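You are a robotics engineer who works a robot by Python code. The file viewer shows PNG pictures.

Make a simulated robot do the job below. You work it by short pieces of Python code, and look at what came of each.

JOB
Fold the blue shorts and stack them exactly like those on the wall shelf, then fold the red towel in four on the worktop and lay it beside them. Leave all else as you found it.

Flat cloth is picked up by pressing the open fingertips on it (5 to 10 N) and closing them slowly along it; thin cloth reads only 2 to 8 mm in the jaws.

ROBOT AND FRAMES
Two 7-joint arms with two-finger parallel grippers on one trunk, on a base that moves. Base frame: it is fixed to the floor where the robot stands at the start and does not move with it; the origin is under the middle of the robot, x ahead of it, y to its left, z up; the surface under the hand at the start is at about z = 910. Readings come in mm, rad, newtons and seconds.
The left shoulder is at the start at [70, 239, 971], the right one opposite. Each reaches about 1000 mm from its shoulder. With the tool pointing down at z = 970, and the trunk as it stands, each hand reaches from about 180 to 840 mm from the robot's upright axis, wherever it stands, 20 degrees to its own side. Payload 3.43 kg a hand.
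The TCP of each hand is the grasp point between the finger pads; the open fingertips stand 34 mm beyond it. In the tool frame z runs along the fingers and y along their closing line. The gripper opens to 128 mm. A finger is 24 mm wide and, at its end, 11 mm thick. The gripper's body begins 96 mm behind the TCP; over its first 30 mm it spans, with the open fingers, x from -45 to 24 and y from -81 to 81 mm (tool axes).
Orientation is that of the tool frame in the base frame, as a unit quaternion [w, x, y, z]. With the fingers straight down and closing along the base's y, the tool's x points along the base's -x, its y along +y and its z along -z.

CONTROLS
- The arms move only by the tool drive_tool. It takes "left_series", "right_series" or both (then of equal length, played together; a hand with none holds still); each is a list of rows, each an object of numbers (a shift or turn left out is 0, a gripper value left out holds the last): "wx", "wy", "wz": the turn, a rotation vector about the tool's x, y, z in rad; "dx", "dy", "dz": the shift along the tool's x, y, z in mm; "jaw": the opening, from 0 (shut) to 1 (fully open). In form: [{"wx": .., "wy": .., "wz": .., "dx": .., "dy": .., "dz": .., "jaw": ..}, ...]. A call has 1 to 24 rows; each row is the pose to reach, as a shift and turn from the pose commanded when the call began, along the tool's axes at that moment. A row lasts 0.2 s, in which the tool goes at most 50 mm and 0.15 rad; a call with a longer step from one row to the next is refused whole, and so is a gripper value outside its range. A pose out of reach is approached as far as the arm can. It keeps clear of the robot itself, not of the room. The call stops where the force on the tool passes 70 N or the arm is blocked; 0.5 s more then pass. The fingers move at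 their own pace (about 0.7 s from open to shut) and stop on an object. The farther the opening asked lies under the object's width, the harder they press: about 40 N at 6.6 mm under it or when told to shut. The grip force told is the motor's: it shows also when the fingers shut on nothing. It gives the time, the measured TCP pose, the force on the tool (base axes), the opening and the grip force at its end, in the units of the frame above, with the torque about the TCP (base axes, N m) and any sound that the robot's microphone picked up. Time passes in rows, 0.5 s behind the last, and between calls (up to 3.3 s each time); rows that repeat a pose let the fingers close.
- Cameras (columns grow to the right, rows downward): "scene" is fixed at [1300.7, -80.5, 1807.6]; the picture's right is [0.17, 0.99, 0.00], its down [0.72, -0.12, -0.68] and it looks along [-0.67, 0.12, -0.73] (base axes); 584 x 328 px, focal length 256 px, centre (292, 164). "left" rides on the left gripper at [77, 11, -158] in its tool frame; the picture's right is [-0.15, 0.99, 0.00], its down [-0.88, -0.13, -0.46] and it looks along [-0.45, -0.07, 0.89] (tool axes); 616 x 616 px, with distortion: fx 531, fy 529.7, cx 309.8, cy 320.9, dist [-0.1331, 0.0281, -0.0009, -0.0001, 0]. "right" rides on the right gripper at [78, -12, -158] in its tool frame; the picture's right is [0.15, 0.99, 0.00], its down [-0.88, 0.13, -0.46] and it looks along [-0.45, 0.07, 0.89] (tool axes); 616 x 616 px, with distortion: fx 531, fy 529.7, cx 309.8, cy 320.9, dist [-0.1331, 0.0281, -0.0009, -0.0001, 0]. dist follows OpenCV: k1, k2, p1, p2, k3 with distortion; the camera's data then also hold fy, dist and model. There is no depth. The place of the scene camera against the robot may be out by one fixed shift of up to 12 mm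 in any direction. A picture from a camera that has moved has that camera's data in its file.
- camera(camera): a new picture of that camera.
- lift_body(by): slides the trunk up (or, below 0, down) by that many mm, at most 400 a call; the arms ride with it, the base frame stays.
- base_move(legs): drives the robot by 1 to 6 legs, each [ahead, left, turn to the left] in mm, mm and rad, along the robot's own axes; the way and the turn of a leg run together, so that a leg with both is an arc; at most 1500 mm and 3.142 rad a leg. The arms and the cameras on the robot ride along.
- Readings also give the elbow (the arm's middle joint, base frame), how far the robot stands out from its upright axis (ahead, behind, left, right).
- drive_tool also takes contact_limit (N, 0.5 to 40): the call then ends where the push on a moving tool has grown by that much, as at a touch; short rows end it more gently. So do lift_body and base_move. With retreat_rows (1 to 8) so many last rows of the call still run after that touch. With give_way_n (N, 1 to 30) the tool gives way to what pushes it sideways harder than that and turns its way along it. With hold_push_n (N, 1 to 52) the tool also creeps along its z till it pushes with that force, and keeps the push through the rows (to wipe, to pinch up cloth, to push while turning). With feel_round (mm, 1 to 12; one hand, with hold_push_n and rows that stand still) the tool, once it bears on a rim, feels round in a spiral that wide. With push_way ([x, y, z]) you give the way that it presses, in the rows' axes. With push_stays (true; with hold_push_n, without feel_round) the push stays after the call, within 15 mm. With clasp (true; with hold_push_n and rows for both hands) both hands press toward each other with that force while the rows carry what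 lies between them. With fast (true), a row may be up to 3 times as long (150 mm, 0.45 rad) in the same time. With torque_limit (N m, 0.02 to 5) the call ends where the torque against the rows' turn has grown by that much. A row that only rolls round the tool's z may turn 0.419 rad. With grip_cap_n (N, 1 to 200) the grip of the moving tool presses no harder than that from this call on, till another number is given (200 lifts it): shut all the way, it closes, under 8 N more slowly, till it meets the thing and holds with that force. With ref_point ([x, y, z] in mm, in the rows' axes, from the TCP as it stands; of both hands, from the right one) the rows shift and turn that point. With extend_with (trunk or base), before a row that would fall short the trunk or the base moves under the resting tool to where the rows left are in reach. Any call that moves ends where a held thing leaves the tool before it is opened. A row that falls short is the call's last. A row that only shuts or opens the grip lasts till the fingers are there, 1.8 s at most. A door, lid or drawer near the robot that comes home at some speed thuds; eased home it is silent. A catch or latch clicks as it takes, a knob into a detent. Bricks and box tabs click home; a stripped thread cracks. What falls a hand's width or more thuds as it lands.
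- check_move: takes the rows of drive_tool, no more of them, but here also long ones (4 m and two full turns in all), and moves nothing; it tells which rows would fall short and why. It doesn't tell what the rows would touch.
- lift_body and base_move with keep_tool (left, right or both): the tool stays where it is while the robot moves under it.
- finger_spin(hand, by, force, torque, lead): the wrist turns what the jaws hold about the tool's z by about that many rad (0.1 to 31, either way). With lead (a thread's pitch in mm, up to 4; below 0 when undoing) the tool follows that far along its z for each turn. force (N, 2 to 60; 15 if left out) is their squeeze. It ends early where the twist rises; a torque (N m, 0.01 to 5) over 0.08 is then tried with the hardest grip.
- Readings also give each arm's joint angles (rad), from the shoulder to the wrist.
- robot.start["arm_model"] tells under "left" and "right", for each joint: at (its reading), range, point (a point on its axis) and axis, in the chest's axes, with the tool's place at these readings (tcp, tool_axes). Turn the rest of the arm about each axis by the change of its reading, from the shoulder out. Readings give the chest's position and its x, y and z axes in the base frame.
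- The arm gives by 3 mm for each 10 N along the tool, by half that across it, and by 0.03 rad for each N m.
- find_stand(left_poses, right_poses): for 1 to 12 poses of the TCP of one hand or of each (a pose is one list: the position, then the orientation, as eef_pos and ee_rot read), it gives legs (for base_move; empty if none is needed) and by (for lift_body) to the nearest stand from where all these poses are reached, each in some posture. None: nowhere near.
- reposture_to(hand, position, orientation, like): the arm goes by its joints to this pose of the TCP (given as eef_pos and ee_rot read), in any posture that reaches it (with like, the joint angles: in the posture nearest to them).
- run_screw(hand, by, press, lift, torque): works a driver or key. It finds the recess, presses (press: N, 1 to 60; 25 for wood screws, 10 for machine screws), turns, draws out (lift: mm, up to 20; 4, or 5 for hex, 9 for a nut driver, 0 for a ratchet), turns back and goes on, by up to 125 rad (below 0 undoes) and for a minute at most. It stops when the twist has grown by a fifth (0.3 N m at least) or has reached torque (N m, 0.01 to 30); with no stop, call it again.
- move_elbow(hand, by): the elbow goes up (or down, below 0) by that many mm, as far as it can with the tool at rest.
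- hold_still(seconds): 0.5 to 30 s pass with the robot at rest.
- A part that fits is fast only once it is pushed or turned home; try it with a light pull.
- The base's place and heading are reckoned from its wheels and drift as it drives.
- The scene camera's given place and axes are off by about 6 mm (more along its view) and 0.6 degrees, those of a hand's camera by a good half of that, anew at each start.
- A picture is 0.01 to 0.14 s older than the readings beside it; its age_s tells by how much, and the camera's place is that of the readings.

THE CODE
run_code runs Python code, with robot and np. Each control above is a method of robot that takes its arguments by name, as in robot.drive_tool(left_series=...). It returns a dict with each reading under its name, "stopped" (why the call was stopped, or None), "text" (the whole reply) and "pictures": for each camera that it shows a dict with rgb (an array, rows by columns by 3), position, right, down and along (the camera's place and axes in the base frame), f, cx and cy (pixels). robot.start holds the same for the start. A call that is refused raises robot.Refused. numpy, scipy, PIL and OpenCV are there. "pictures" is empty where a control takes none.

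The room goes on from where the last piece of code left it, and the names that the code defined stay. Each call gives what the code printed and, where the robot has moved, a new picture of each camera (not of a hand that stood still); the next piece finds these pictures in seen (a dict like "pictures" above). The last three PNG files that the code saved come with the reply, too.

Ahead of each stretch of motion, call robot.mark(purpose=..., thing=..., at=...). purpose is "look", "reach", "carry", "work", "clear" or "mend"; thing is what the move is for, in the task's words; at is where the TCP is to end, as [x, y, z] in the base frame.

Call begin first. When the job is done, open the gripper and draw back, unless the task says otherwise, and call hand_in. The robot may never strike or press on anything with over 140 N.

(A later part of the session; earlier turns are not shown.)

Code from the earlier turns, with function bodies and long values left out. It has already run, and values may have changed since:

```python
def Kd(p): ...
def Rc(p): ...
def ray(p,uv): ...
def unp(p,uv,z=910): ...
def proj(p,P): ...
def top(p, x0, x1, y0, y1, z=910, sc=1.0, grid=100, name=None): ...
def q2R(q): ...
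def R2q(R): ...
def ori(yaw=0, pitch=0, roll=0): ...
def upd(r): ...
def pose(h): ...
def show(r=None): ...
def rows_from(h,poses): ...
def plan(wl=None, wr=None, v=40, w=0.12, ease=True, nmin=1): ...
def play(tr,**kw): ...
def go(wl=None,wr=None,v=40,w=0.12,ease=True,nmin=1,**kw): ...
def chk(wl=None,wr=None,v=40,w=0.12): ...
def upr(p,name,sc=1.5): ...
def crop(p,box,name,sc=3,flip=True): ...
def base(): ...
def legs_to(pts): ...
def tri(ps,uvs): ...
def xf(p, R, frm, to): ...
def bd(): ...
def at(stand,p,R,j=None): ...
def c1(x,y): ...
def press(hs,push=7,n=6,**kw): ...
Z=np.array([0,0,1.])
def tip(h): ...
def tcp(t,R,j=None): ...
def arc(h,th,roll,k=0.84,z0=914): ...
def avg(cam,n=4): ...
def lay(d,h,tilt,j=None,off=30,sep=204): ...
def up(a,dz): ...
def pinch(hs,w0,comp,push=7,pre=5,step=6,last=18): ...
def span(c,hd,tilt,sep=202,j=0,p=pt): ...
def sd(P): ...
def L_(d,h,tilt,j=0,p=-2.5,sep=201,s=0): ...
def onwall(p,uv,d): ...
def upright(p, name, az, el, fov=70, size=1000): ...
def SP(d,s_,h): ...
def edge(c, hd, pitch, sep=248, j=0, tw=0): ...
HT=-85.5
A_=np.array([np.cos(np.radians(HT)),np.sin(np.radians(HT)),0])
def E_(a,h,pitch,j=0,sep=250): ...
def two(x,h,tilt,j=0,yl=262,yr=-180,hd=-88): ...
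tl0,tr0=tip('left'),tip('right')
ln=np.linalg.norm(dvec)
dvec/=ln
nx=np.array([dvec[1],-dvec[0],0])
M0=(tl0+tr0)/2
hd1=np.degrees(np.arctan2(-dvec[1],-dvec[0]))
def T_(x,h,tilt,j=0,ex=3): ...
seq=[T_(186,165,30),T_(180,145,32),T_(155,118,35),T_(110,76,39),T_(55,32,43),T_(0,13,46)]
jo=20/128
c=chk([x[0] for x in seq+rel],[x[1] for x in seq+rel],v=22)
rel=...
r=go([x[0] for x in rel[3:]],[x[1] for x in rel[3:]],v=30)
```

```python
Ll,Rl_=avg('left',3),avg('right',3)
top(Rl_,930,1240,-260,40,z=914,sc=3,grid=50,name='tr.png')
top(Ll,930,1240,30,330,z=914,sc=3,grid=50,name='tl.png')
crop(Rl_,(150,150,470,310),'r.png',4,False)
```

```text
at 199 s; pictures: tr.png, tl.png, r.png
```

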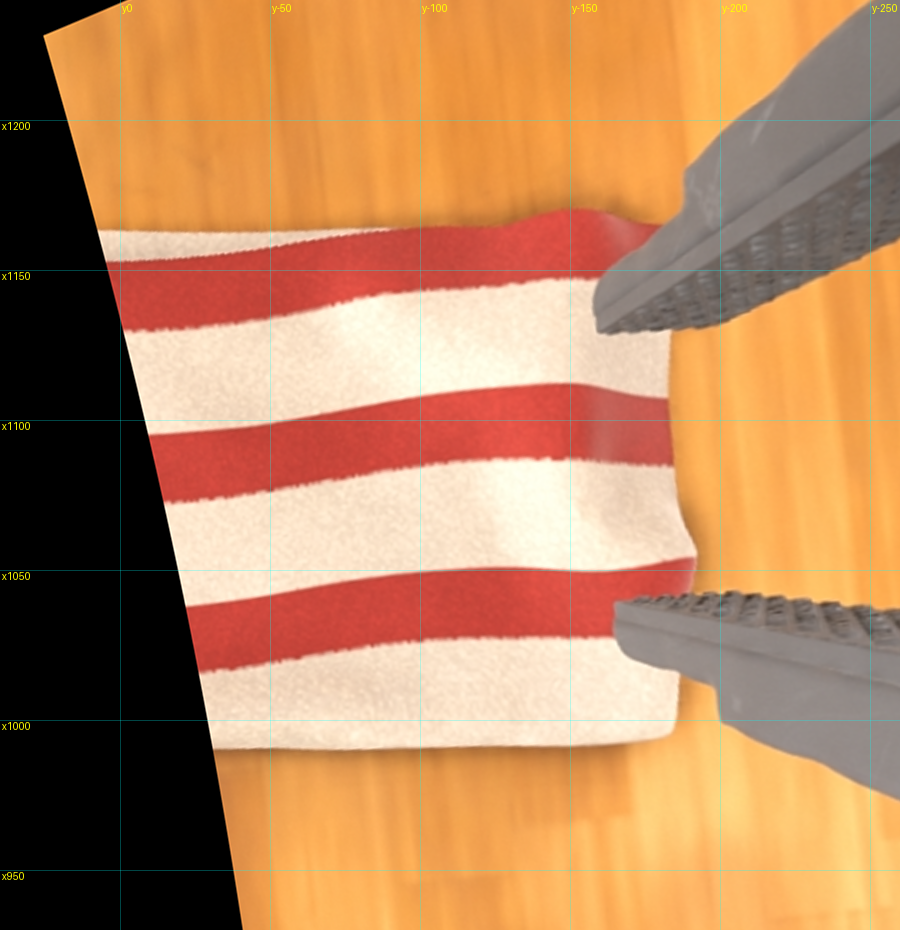

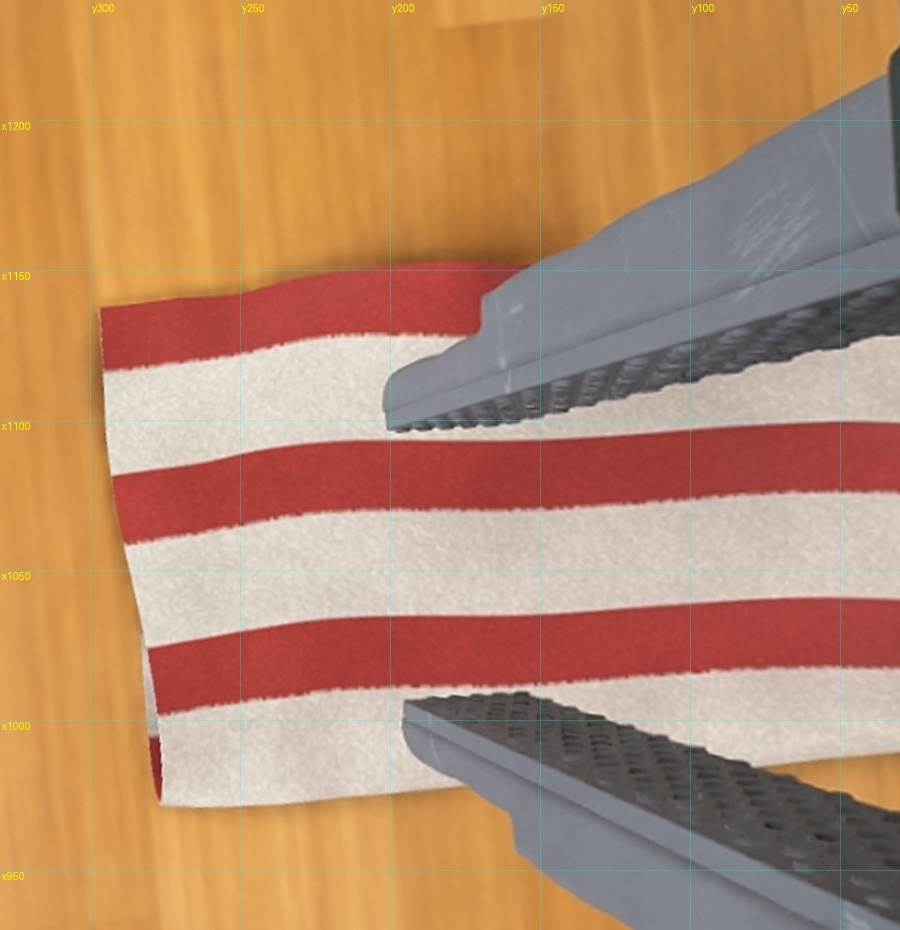

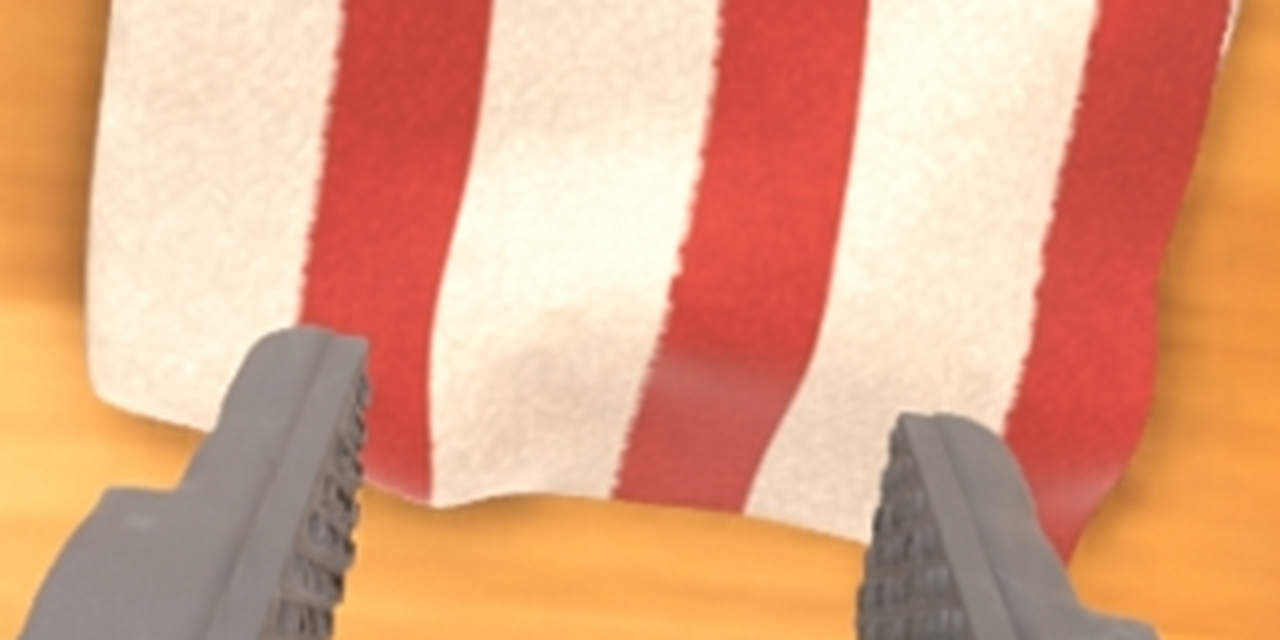

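```python
jc=56/128; pp=-15; sp=126
C2=np.array([1073,42,0.]); hd2=6.5
def P2(h,j,c=C2): return span(c+Z*(910+h),hd2,0,sp,j,pp)
wl=[([1120,170,1085],ori(-40,-5),jc),P2(75,jc)[0],P2(3,jc)[0],P2(3,0)[0],P2(270,0,C2+[-60,60,0])[0]]
wr=[([1000,-70,1085],ori(-130,-5),jc),P2(75,jc)[1],P2(3,jc)[1],P2(3,0)[1],P2(270,0,C2+[-60,60,0])[1]]
chk(wl,wr)
Sb=(800,960,-85)
Ne=np.array([855,341,0.])  # point on the worktop's edge
def span2(c,hd,tilt,sep,j,p):  # fingers tilt toward the right of hd, as in span
    return span(c,hd,tilt,sep,j,p)
def W_(a,h,tilt,j=0): return span(Ne+A_*a+Z*(910+h),HT+90,tilt,sp,j,pp)
seq=[W_(200,270,20),W_(262,235,30),W_(230,190,34),W_(120,90,45),W_(-6,12,58),W_(-45,25,58,30/128)]
chk([wl[1]]+[at(Sb,*x[0]) for x in seq],[wr[1]]+[at(Sb,*x[1]) for x in seq])
print(seq[-2][0][1].as_matrix().round(2))
```

```text
35 rows: every row is in reach
39 rows: left hand would fall short: row 23, 24 (row 23: joint 5 at its end (1 is at the shoulder); short by 20.0 mm and 0.035 rad; another posture of the arm reaches the last pose; with extend_with the robot looks for a place from which the rows are in reach)
right hand would fall short: row 23, 24 (row 23: joint 5 at its end (1 is at the shoulder); short by 21.0 mm and 0.035 rad; another posture of the arm reaches the last pose; with extend_with the robot looks for a place from which the rows are in reach)
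[[-0.98 -0.04 -0.19]
 [ 0.14  0.53 -0.84]
 [ 0.14 -0.85 -0.51]]
at 199 s; pictures: scene
```

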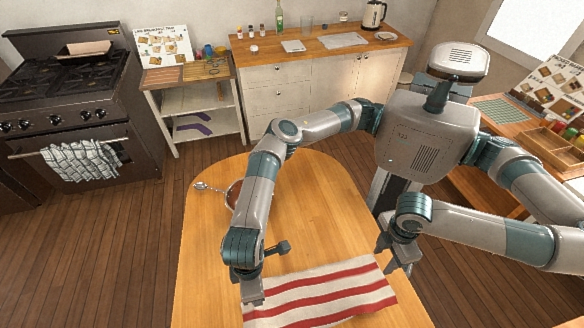

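```python
seq=[W_(200,270,20),W_(262,235,30),W_(230,190,34),W_(120,90,42),W_(-6,12,50),W_(-45,30,50,30/128)]
chk([wl[1]]+[at(Sb,*x[0]) for x in seq],[wr[1]]+[at(Sb,*x[1]) for x in seq])
robot.mark(purpose='reach',thing='red towel',at=[float(x) for x in wl[1][0]])
r=go(wl[:2],wr[:2],w=0.135); show(r)
```

```text
39 rows: every row is in reach
t 203.5 stopped None base [620.4, 570.0, -0.688] chest z 1199.1
  left [1143.9   50.  1018.3] z [-0.26 -0.02 -0.97] y [-0.11  0.99  0.  ] F [0.1, -0.7, -1.0] w 56.4 gf 0.1 elb [1102.0, 384.0, 1249.0]
  right [1002.5   33.7 1017.4] z [ 0.26  0.03 -0.97] y [ 0.11 -0.99  0.  ] F [-2.9, -1.3, 3.9] w 56.1 gf 0.1 elb [629.0, -44.0, 1363.0]
  > left joints allow a turn about the tool's z of: [1.222, -4.887]
  > right joints allow a turn about the tool's z of: [2.967, -3.316]
at 203 s; pictures: scene, right, left
```

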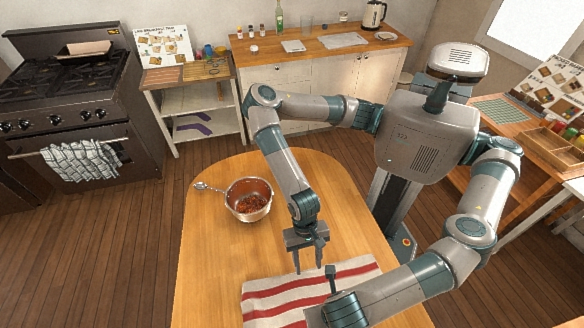

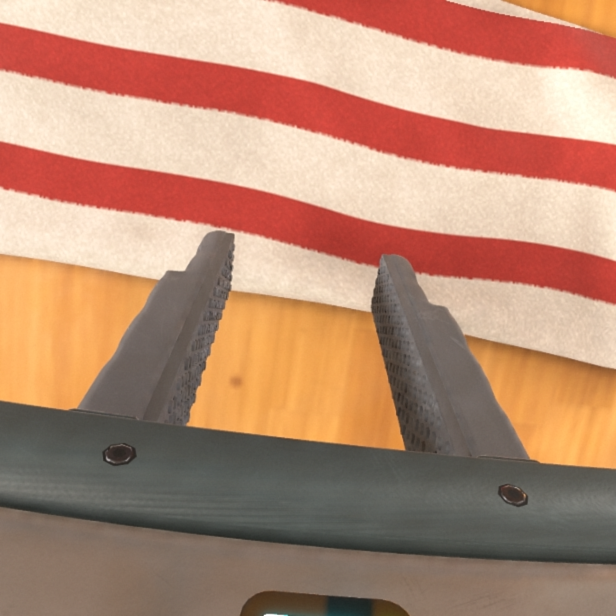

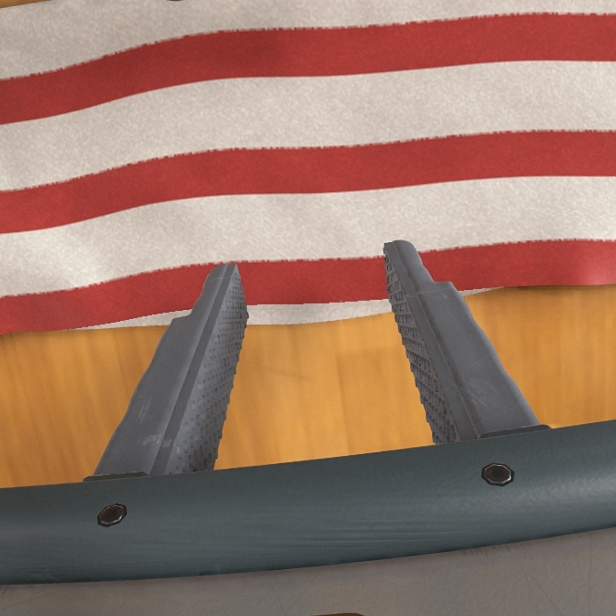

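```python
Lm,Rm=seen['left'],seen['right']
print(unp(Lm,[(315,303),(315,322)],913).round(),unp(Rm,[(305,301)],914).round())
robot.mark(purpose='work',thing='red towel',at=[1144,49,948])
a=P2(7.5,jc)
r=go([a[0]],[a[1]],v=22); show(r)
fl,fr=r['left_wrist_force'][2],r['right_wrist_force'][2]
r=press(['left','right'],10,6); show(r)
if r['left_wrist_force'][2]-fl>3 and r['right_wrist_force'][2]-fr>3:
    r=pinch(['left','right'],56,dict(left=0,right=0),push=10,pre=1,last=14); show(r)
```

```text
[[1160.   47.  913.]
 [1170.   47.  913.]] [[990.  29. 914.]]
t 205.0 stopped None base [620.4, 570.0, -0.688] chest z 1198.5
  left [1144.    50.1  949.8] z [-0.26 -0.03 -0.97] y [-0.11  0.99 -0.  ] F [0.3, -1.1, -0.9] w 56.4 gf 0.0 elb [1108.0, 386.0, 1210.0]
  right [1001.4   34.   951. ] z [ 0.26  0.03 -0.97] y [ 0.11 -0.99  0.  ] F [-1.9, -0.9, 6.5] w 56.1 gf 0.1 elb [640.0, -57.0, 1317.0]
  > left joints allow a turn about the tool's z of: [1.222, -4.887]
  > right joints allow a turn about the tool's z of: [2.793, -3.316]
t 206.5 stopped None base [620.4, 570.0, -0.688] chest z 1198.5
  left [1143.7   50.1  948.4] z [-0.25 -0.03 -0.97] y [-0.12  0.99 -0.  ] F [1.4, -0.9, 9.9] w 56.4 gf 0.0 elb [1107.0, 385.0, 1208.0]
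  right [1001.7   34.5  947.6] z [ 0.26  0.03 -0.97] y [ 0.11 -0.99  0.  ] F [-3.5, -1.5, 7.4] w 56.4 gf 0.0 elb [642.0, -58.0, 1315.0]
  > left joints allow a turn about the tool's z of: [1.222, -4.887]
  > right joints allow a turn about the tool's z of: [2.793, -3.316]
at 207 s; pictures: scene, right, left
```

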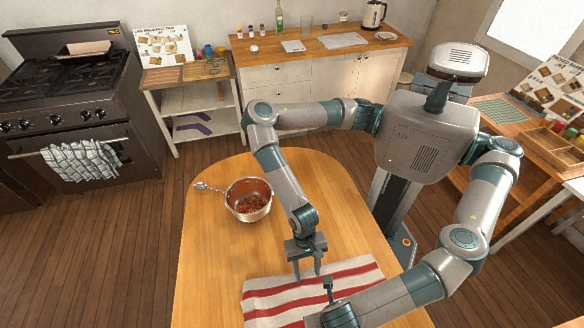

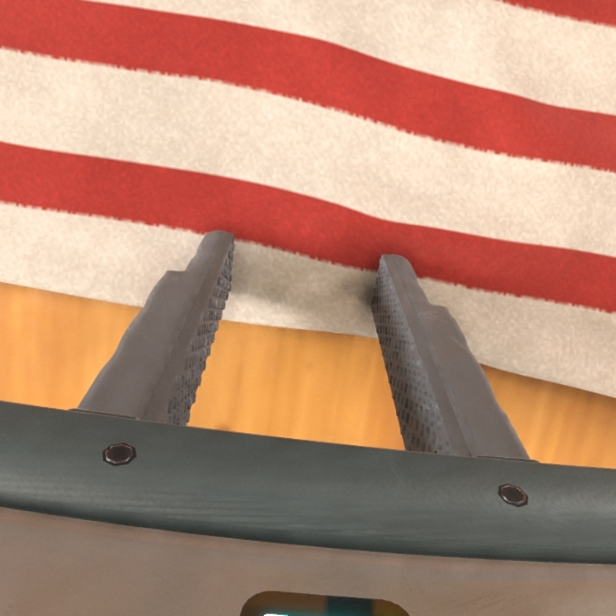

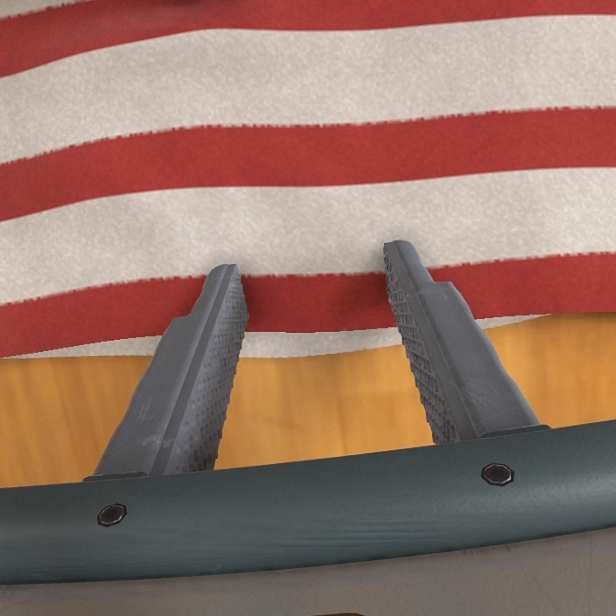

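```python
r=pinch(['left','right'],56,dict(left=0,right=0),push=10.5,pre=3,last=15); show(r)
```

```text
t 215.1 stopped None base [620.4, 570.0, -0.688] chest z 1198.6
  left [1142.4   49.7  948.3] z [-0.25 -0.04 -0.97] y [-0.12  0.99 -0.01] F [0.2, -0.4, 11.3] w 10.5 gf 39.3 elb [1109.0, 386.0, 1208.0]
  right [1003.    34.8  947.5] z [ 0.26  0.03 -0.96] y [ 0.11 -0.99 -0.  ] F [-2.5, -1.8, 11.1] w 4.0 gf 10.4 elb [642.0, -58.0, 1312.0]
  > left joints allow a turn about the tool's z of: [1.222, -4.887]
  > right joints allow a turn about the tool's z of: [2.793, -3.316]
at 215 s; pictures: scene, right, left
```

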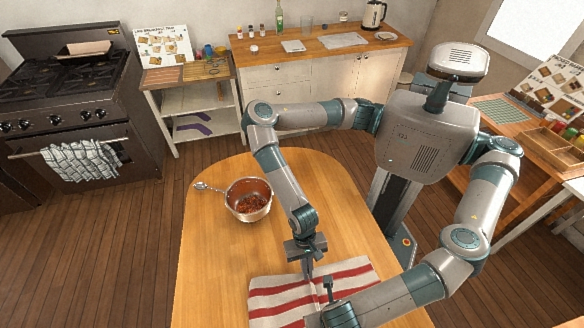

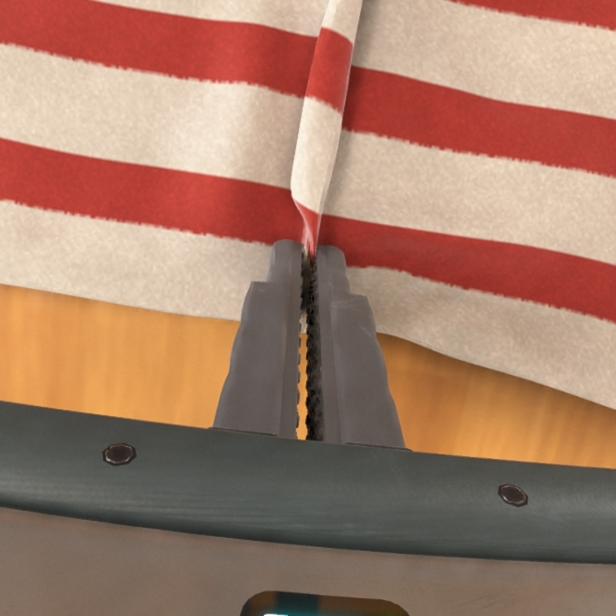

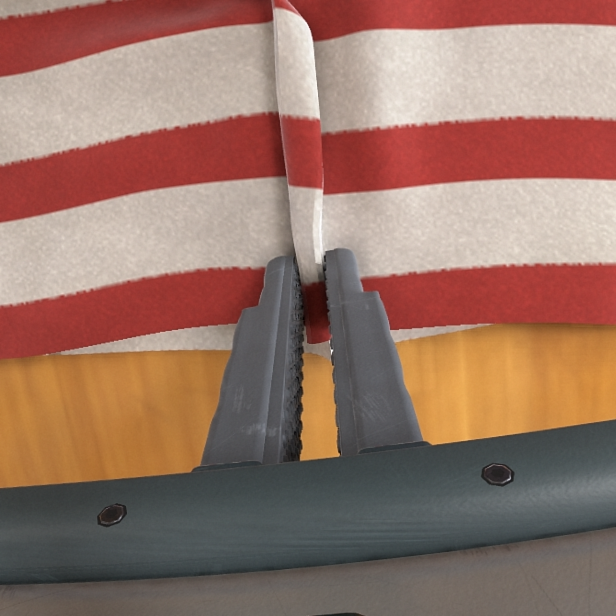

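```python
print(tip('left'),tip('right'))
sp=124
seq=[P2(45,0),P2(160,0,C2+[-8,8,0]),P2(285,0,C2+[-70,50,0])]
robot.mark(purpose='work',thing='red towel',at=[float(x) for x in seq[-1][0][0]])
r=go([x[0] for x in seq],[x[1] for x in seq],v=28); show(r)
```

```text
[1133.83395306   48.37022319  915.42364781] [1011.91892211   35.91281477  914.70953688]
t 219.1 stopped None base [620.4, 570.0, -0.688] chest z 1200.0
  left [1074.9   98.4 1223. ] z [-0.26 -0.02 -0.96] y [-0.11  0.99  0.01] F [-1.7, -0.5, -1.0] w 10.5 gf 38.1 elb [1109.0, 436.0, 1371.0]
  right [ 934.2   84.  1224.7] z [ 0.25  0.03 -0.97] y [ 0.11 -0.99  0.  ] F [-1.5, -1.2, 3.5] w 4.0 gf 9.6 elb [548.0, -16.0, 1441.0]
  > left joints allow a turn about the tool's z of: [1.571, -4.712]
  > right joints allow a turn about the tool's z of: [2.967, -3.316]
at 219 s; pictures: scene, right, left
```

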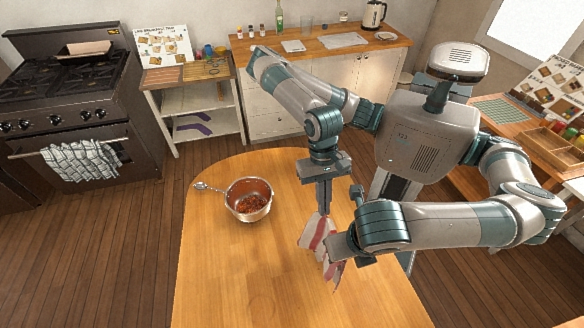

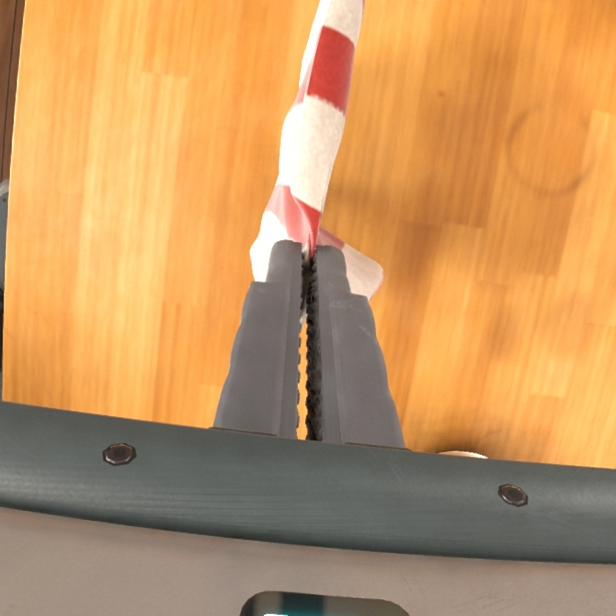

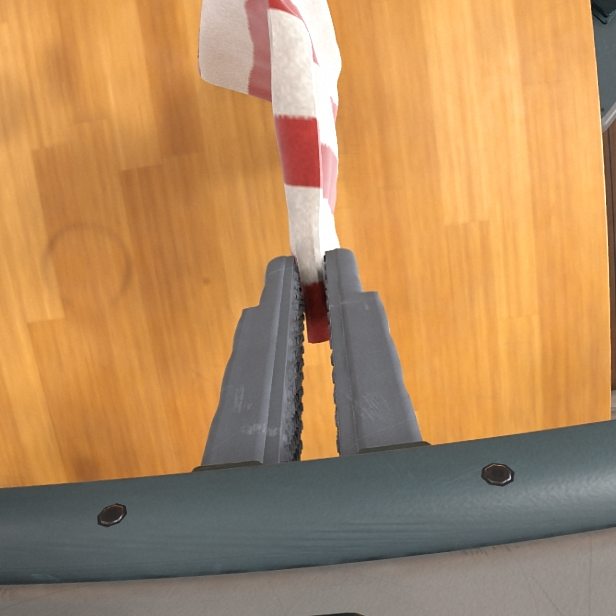

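```python
Ln,Rn_,Sn=avg('left',1),avg('right',1),avg('scene',1)
crop(Sn,(280,195,370,305),'s.png',9,False); crop(Ln,(180,0,360,260),'l.png',4,False); crop(Rn_,(230,150,410,330),'r.png',4,False)
print(tri([Ln,Rn_],[(200,77),(383,272)]),tri([Ln,Sn],[(200,77),(298,244)]),tri([Rn_,Sn],[(383,272),(298,244)]))
print(tip('left'),tip('right'))
```

```text
(array([934.8,  10.4, 971.1]), array([1.6, 1.6])) (array([ 933.9,    9.7, 1004.3]), array([10.8, 10.8])) (array([ 931.4,   11.3, 1006.1]), array([9.7, 9.7]))
[1065.96634127   97.65184737 1190.20320123] [ 942.79314833   84.95898142 1191.817814  ]
at 221 s; pictures: s.png, l.png, r.png
```

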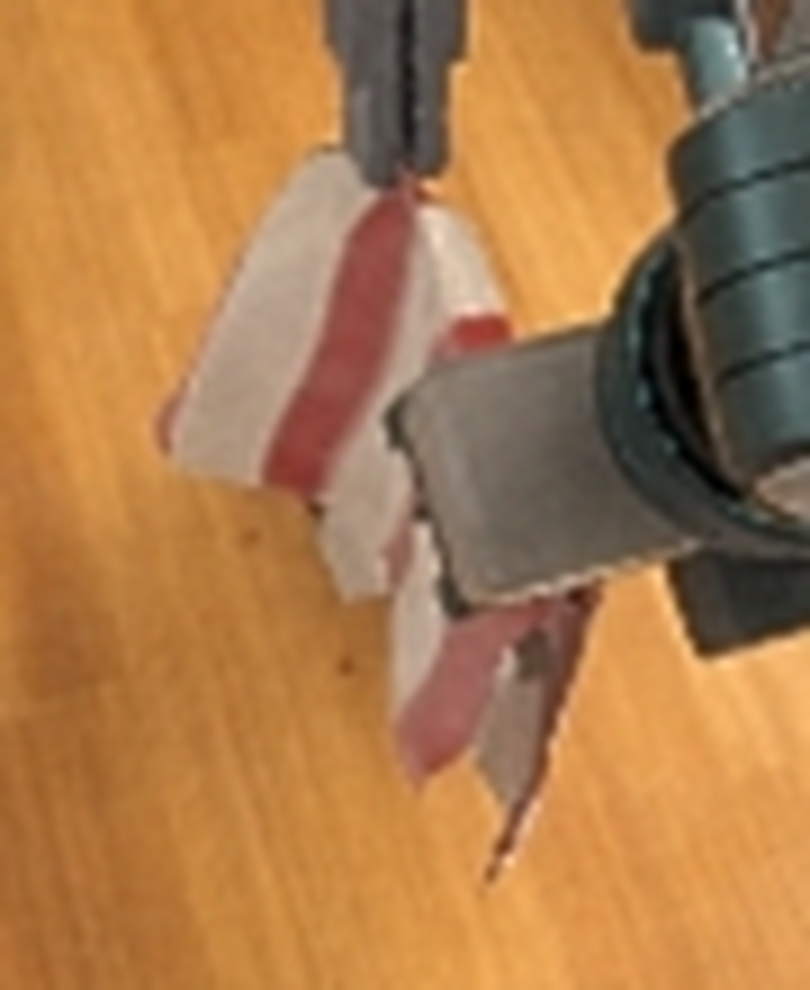

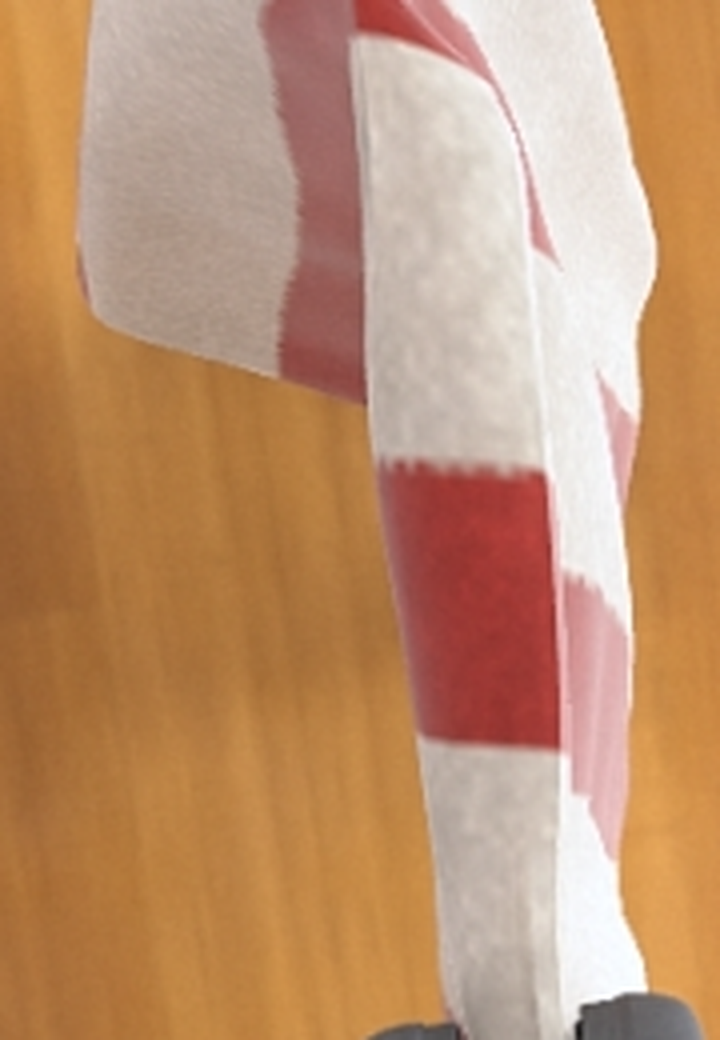

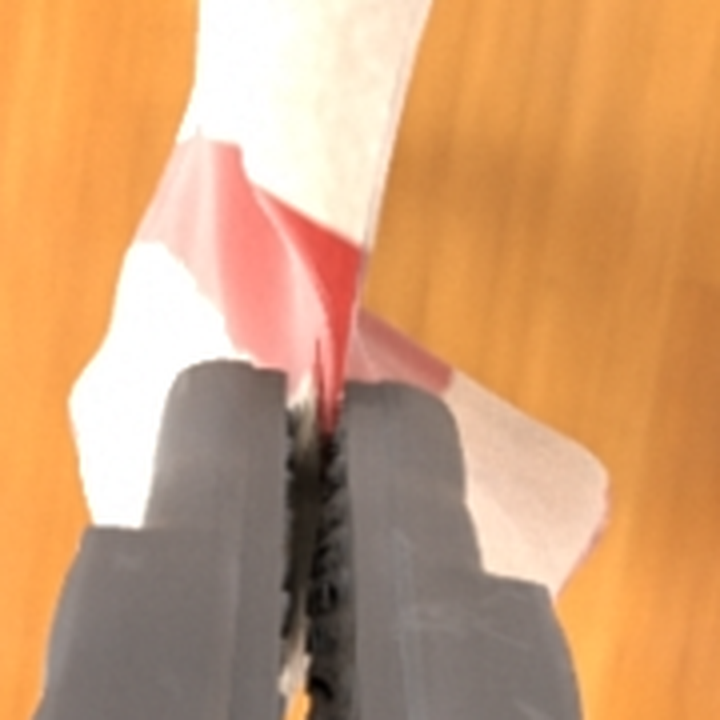

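```python
robot.mark(purpose='work',thing='red towel',at=[915,365,945])
r=upd(robot.base_move(legs=legs_to([Sb]))); show(r)
mid=(tip('left')+tip('right'))/2; d=tip('left')-tip('right'); h0=np.degrees(np.arctan2(d[1],d[0])); print(mid,h0,np.linalg.norm(d))
c1_=Ne+A_*230+Z*(910+278)
seq=[span(mid+(c1_-mid)*t,h0+(HT+90-h0)*t,22*t,sp,0,pp) for t in(0.33,0.66,1)]+[W_(268,255,30)]
c=chk([x[0] for x in seq],[x[1] for x in seq],v=25,w=0.08)
if 'every row' in c['text'] and not r['stopped']:
    r=go([x[0] for x in seq],[x[1] for x in seq],v=25,w=0.08); show(r)
```

```text
t 224.1 stopped None base [802.3, 951.2, -1.454] chest z 1200.0
  left [ 804.5  295.7 1222.1] z [-0.2   0.17 -0.96] y [0.62 0.79 0.01] F [-1.0, 0.5, -1.0] w 10.5 gf 38.5 elb [1064.0, 515.0, 1371.0]
  right [ 692.5  383.  1224.4] z [ 0.2  -0.15 -0.97] y [-0.61 -0.79 -0.  ] F [-1.9, 0.6, 2.9] w 4.0 gf 10.2 elb [346.0, 580.0, 1441.0]
[ 748.44597911  339.59301348 1190.41136949] -37.84430266904893 124.41159248134333
15 rows: every row is in reach
t 229.3 stopped None base [802.3, 951.2, -1.454] chest z 1199.6
  left [ 945.2   96.5 1193.6] z [-0.22 -0.5  -0.84] y [-0.07  0.86 -0.5 ] F [-0.6, 0.6, -2.1] w 10.2 gf 37.3 elb [1152.0, 518.0, 1348.0]
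  right [ 805.    85.6 1194.1] z [ 0.3  -0.46 -0.84] y [ 0.07 -0.86  0.5 ] F [-1.2, -0.3, 2.5] w 3.7 gf 8.6 elb [516.0, 457.0, 1356.0]
  > left joints allow a turn about the tool's z of: [1.92, -4.189]
  > right joints allow a turn about the tool's z of: [4.189, -2.094]
at 230 s; pictures: scene, right, left
```

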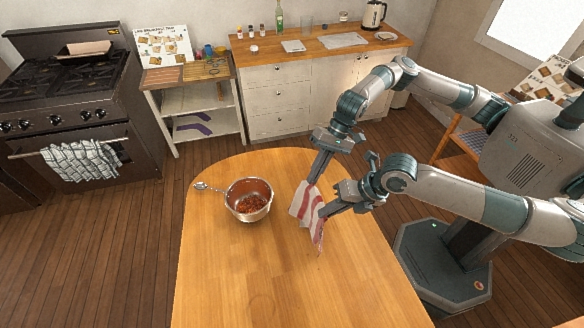

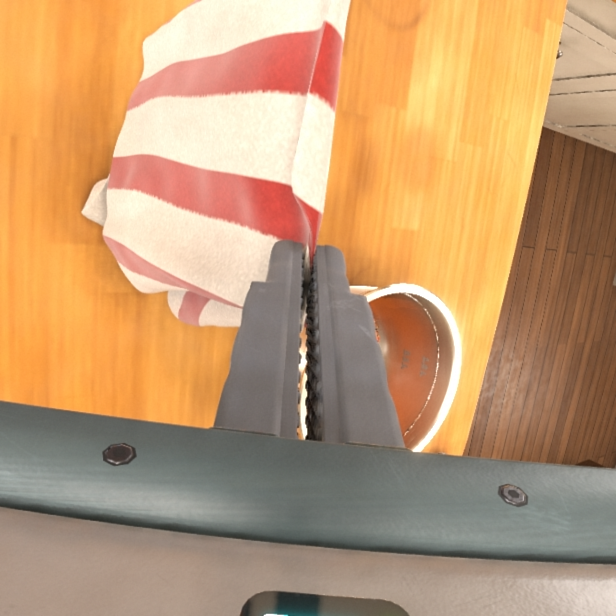

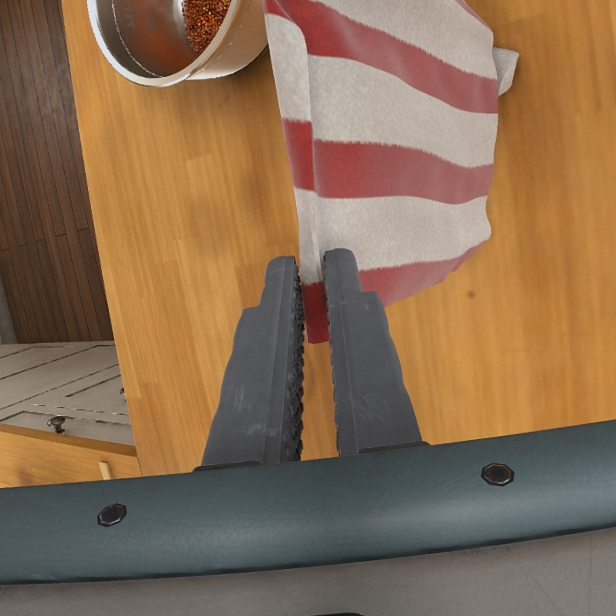

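```python
seq=[W_(272,232,31),W_(255,200,33),W_(205,150,37),W_(125,85,43),W_(55,36,48),W_(4,14,50)]
c=chk([x[0] for x in seq],[x[1] for x in seq],v=20,w=0.08)
if 'every row' in c['text']:
    r=go([x[0] for x in seq],[x[1] for x in seq],v=20,w=0.08); show(r)
    So=avg('scene',3); top(So,700,1020,40,420,z=914,sc=3,grid=50,name='top.png')
```

```text
21 rows: every row is in reach
t 235.3 stopped None base [802.3, 951.2, -1.454] chest z 1200.4
  left [923.9 367.1 944.4] z [-0.2  -0.76 -0.62] y [-0.05  0.64 -0.77] F [-0.5, 0.0, -1.9] w 10.2 gf 37.4 elb [1282.0, 548.0, 1223.0]
  right [783.5 357.6 945.3] z [ 0.32 -0.72 -0.62] y [ 0.05 -0.64  0.77] F [-0.8, -0.7, 2.4] w 3.7 gf 8.8 elb [407.0, 458.0, 1228.0]
  > left joints allow a turn about the tool's z of: [3.84, -3.665]
  > right joints allow a turn about the tool's z of: [3.491, -3.84]
at 235 s; pictures: scene, right, left, top.png
```

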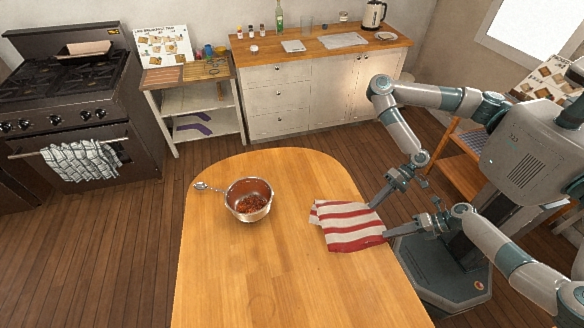

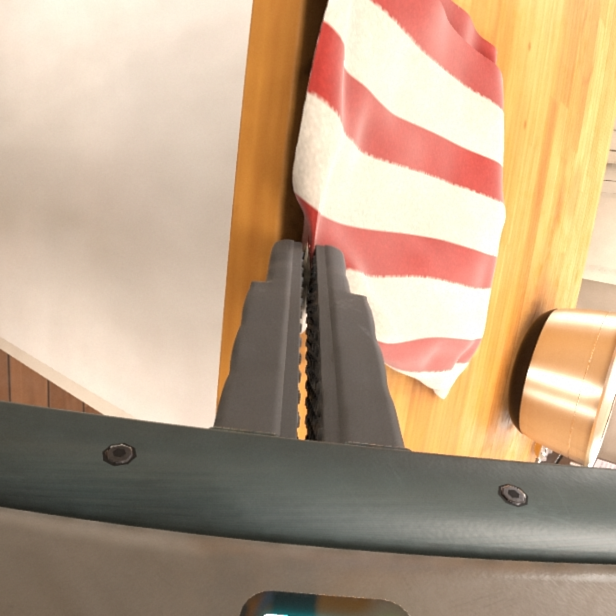

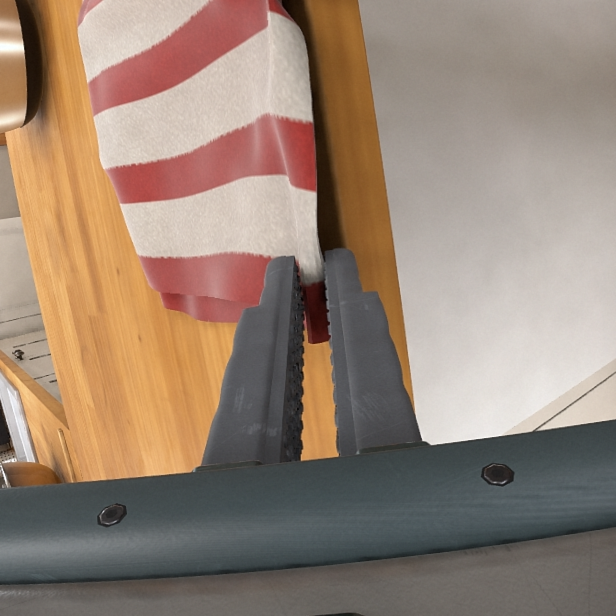

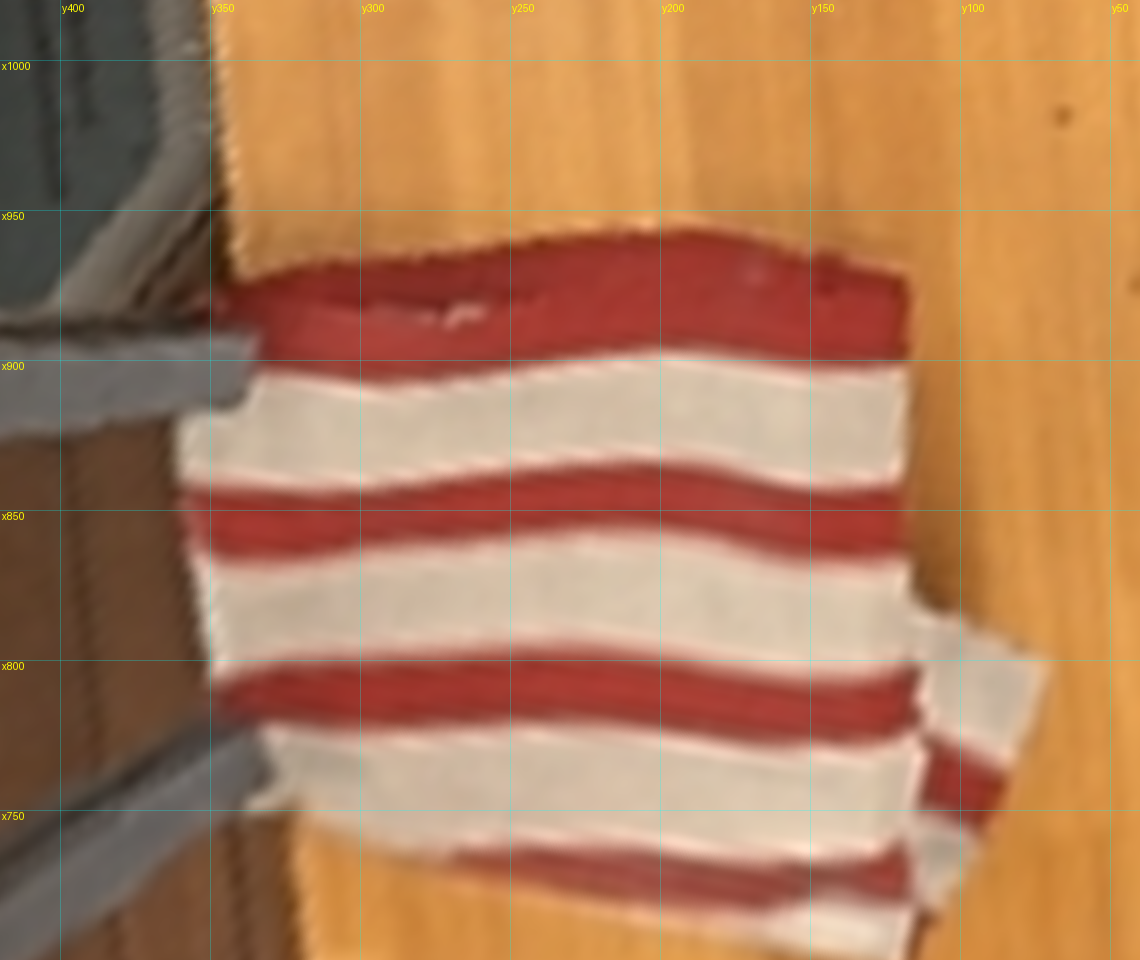

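```python
Lo,Ro=seen['left'],seen['right']
So=avg('scene',6); top(So,640,1000,20,400,z=914,sc=3,grid=50,name='top.png')
upright(Ro,'r.png',-85,-35,60); upright(Lo,'l.png',-90,-35,60)
```

```text
at 235 s; pictures: top.png, r.png, l.png
```

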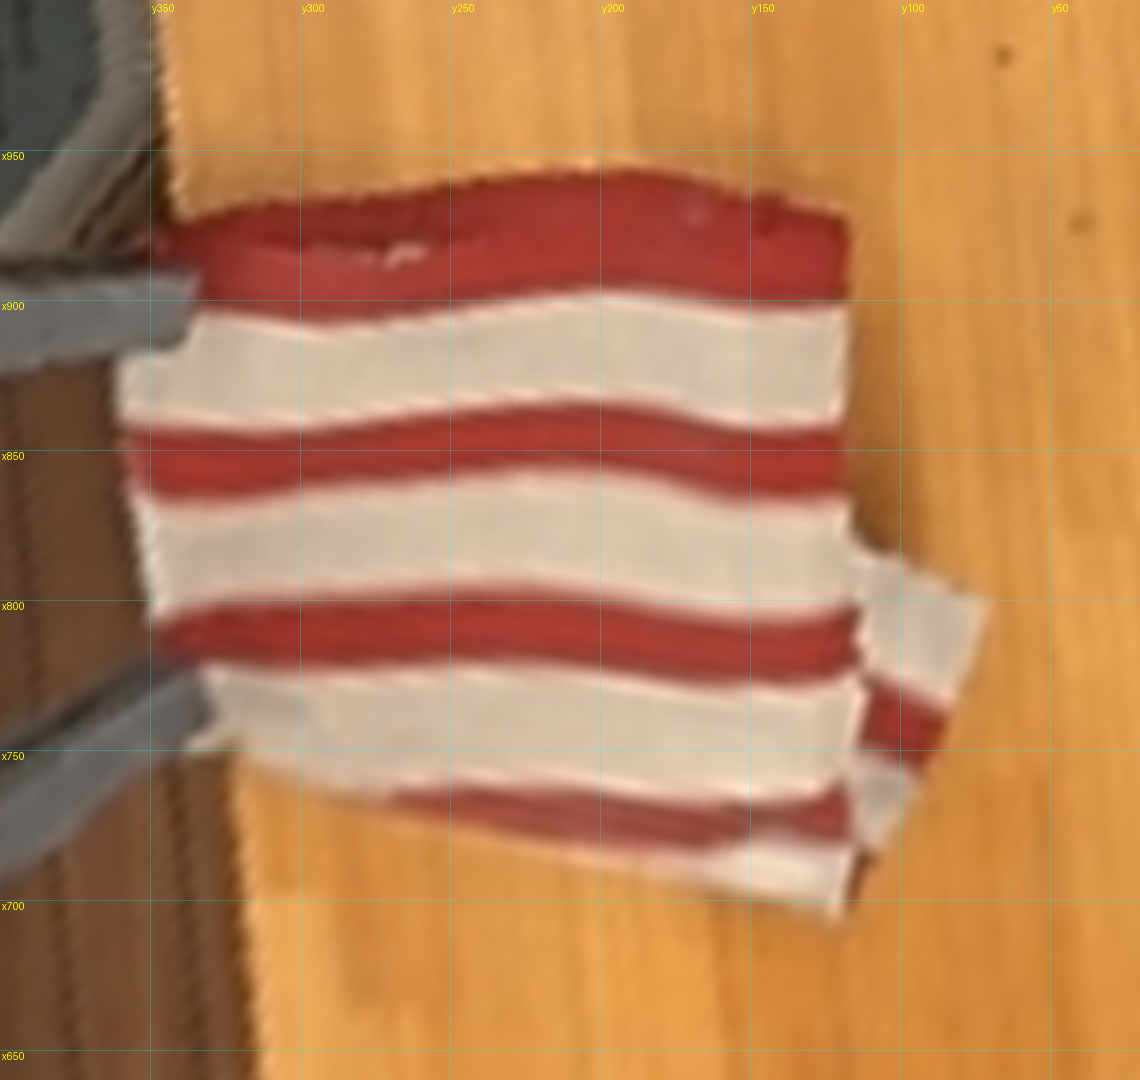

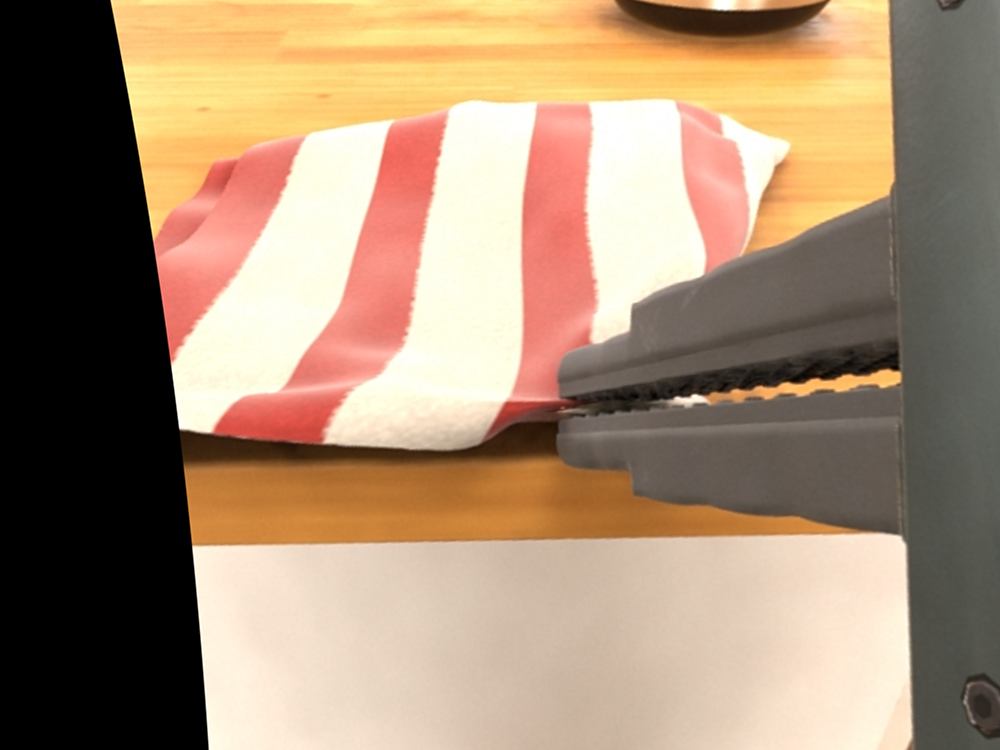

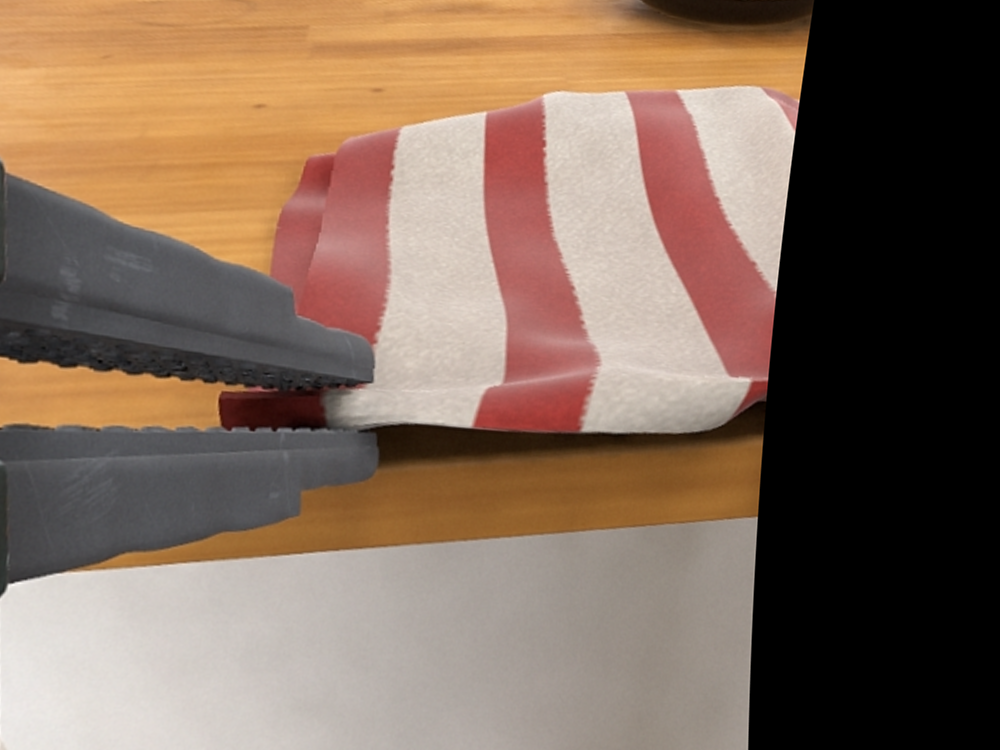

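```python
def campose(h,P,R,ref,refP,refR):
    # camera of hand h at tool pose (P,R), from a reference picture taken at (refP,refR)
    off=refR.inv().apply(ref['position']-refP); d=R*refR.inv()
    q=dict(ref); q['position']=P+R.apply(off)
    for k in('right','down','along'): q[k]=d.apply(ref[k])
    return q
a=W_(268,255,30)
cl=campose('left',np.array([945.2,96.5,1193.6]),a[0][1],Lo,*pose('left')); cr=campose('right',np.array([805,85.6,1194.1]),a[1][1],Ro,*pose('right'))
tl_=np.array([945.2,96.5,1193.6])+a[0][1].apply([0,0,34]); tr_=np.array([805,85.6,1194.1])+a[1][1].apply([0,0,34]); print(tl_,tr_)
for u,v in [((518,54),(82,210)),((497,95),(107,178)),((490,238),(143,42)),((497,114),(112,158))]:
    X,e=tri([cl,cr],[u,v]); print(X,e,np.linalg.norm(X-tl_).round(),np.linalg.norm(X-tr_).round())
crop(So,(300,190,390,260),'s.png',12,False)
```

```text
[ 937.7156358    79.43945253 1165.15844567] [ 815.06107688   69.92030869 1165.65844567]
[814.6 110.2 896.5] [2.8 2.8] 297.0 272.0
[842.9  94.4 896.9] [3.6 3.6] 285.0 271.0
[956.3  83.  881.5] [2.9 2.9] 284.0 318.0
[858.3  95.5 905.8] [3. 3.] 272.0 265.0
at 235 s; pictures: s.png
```

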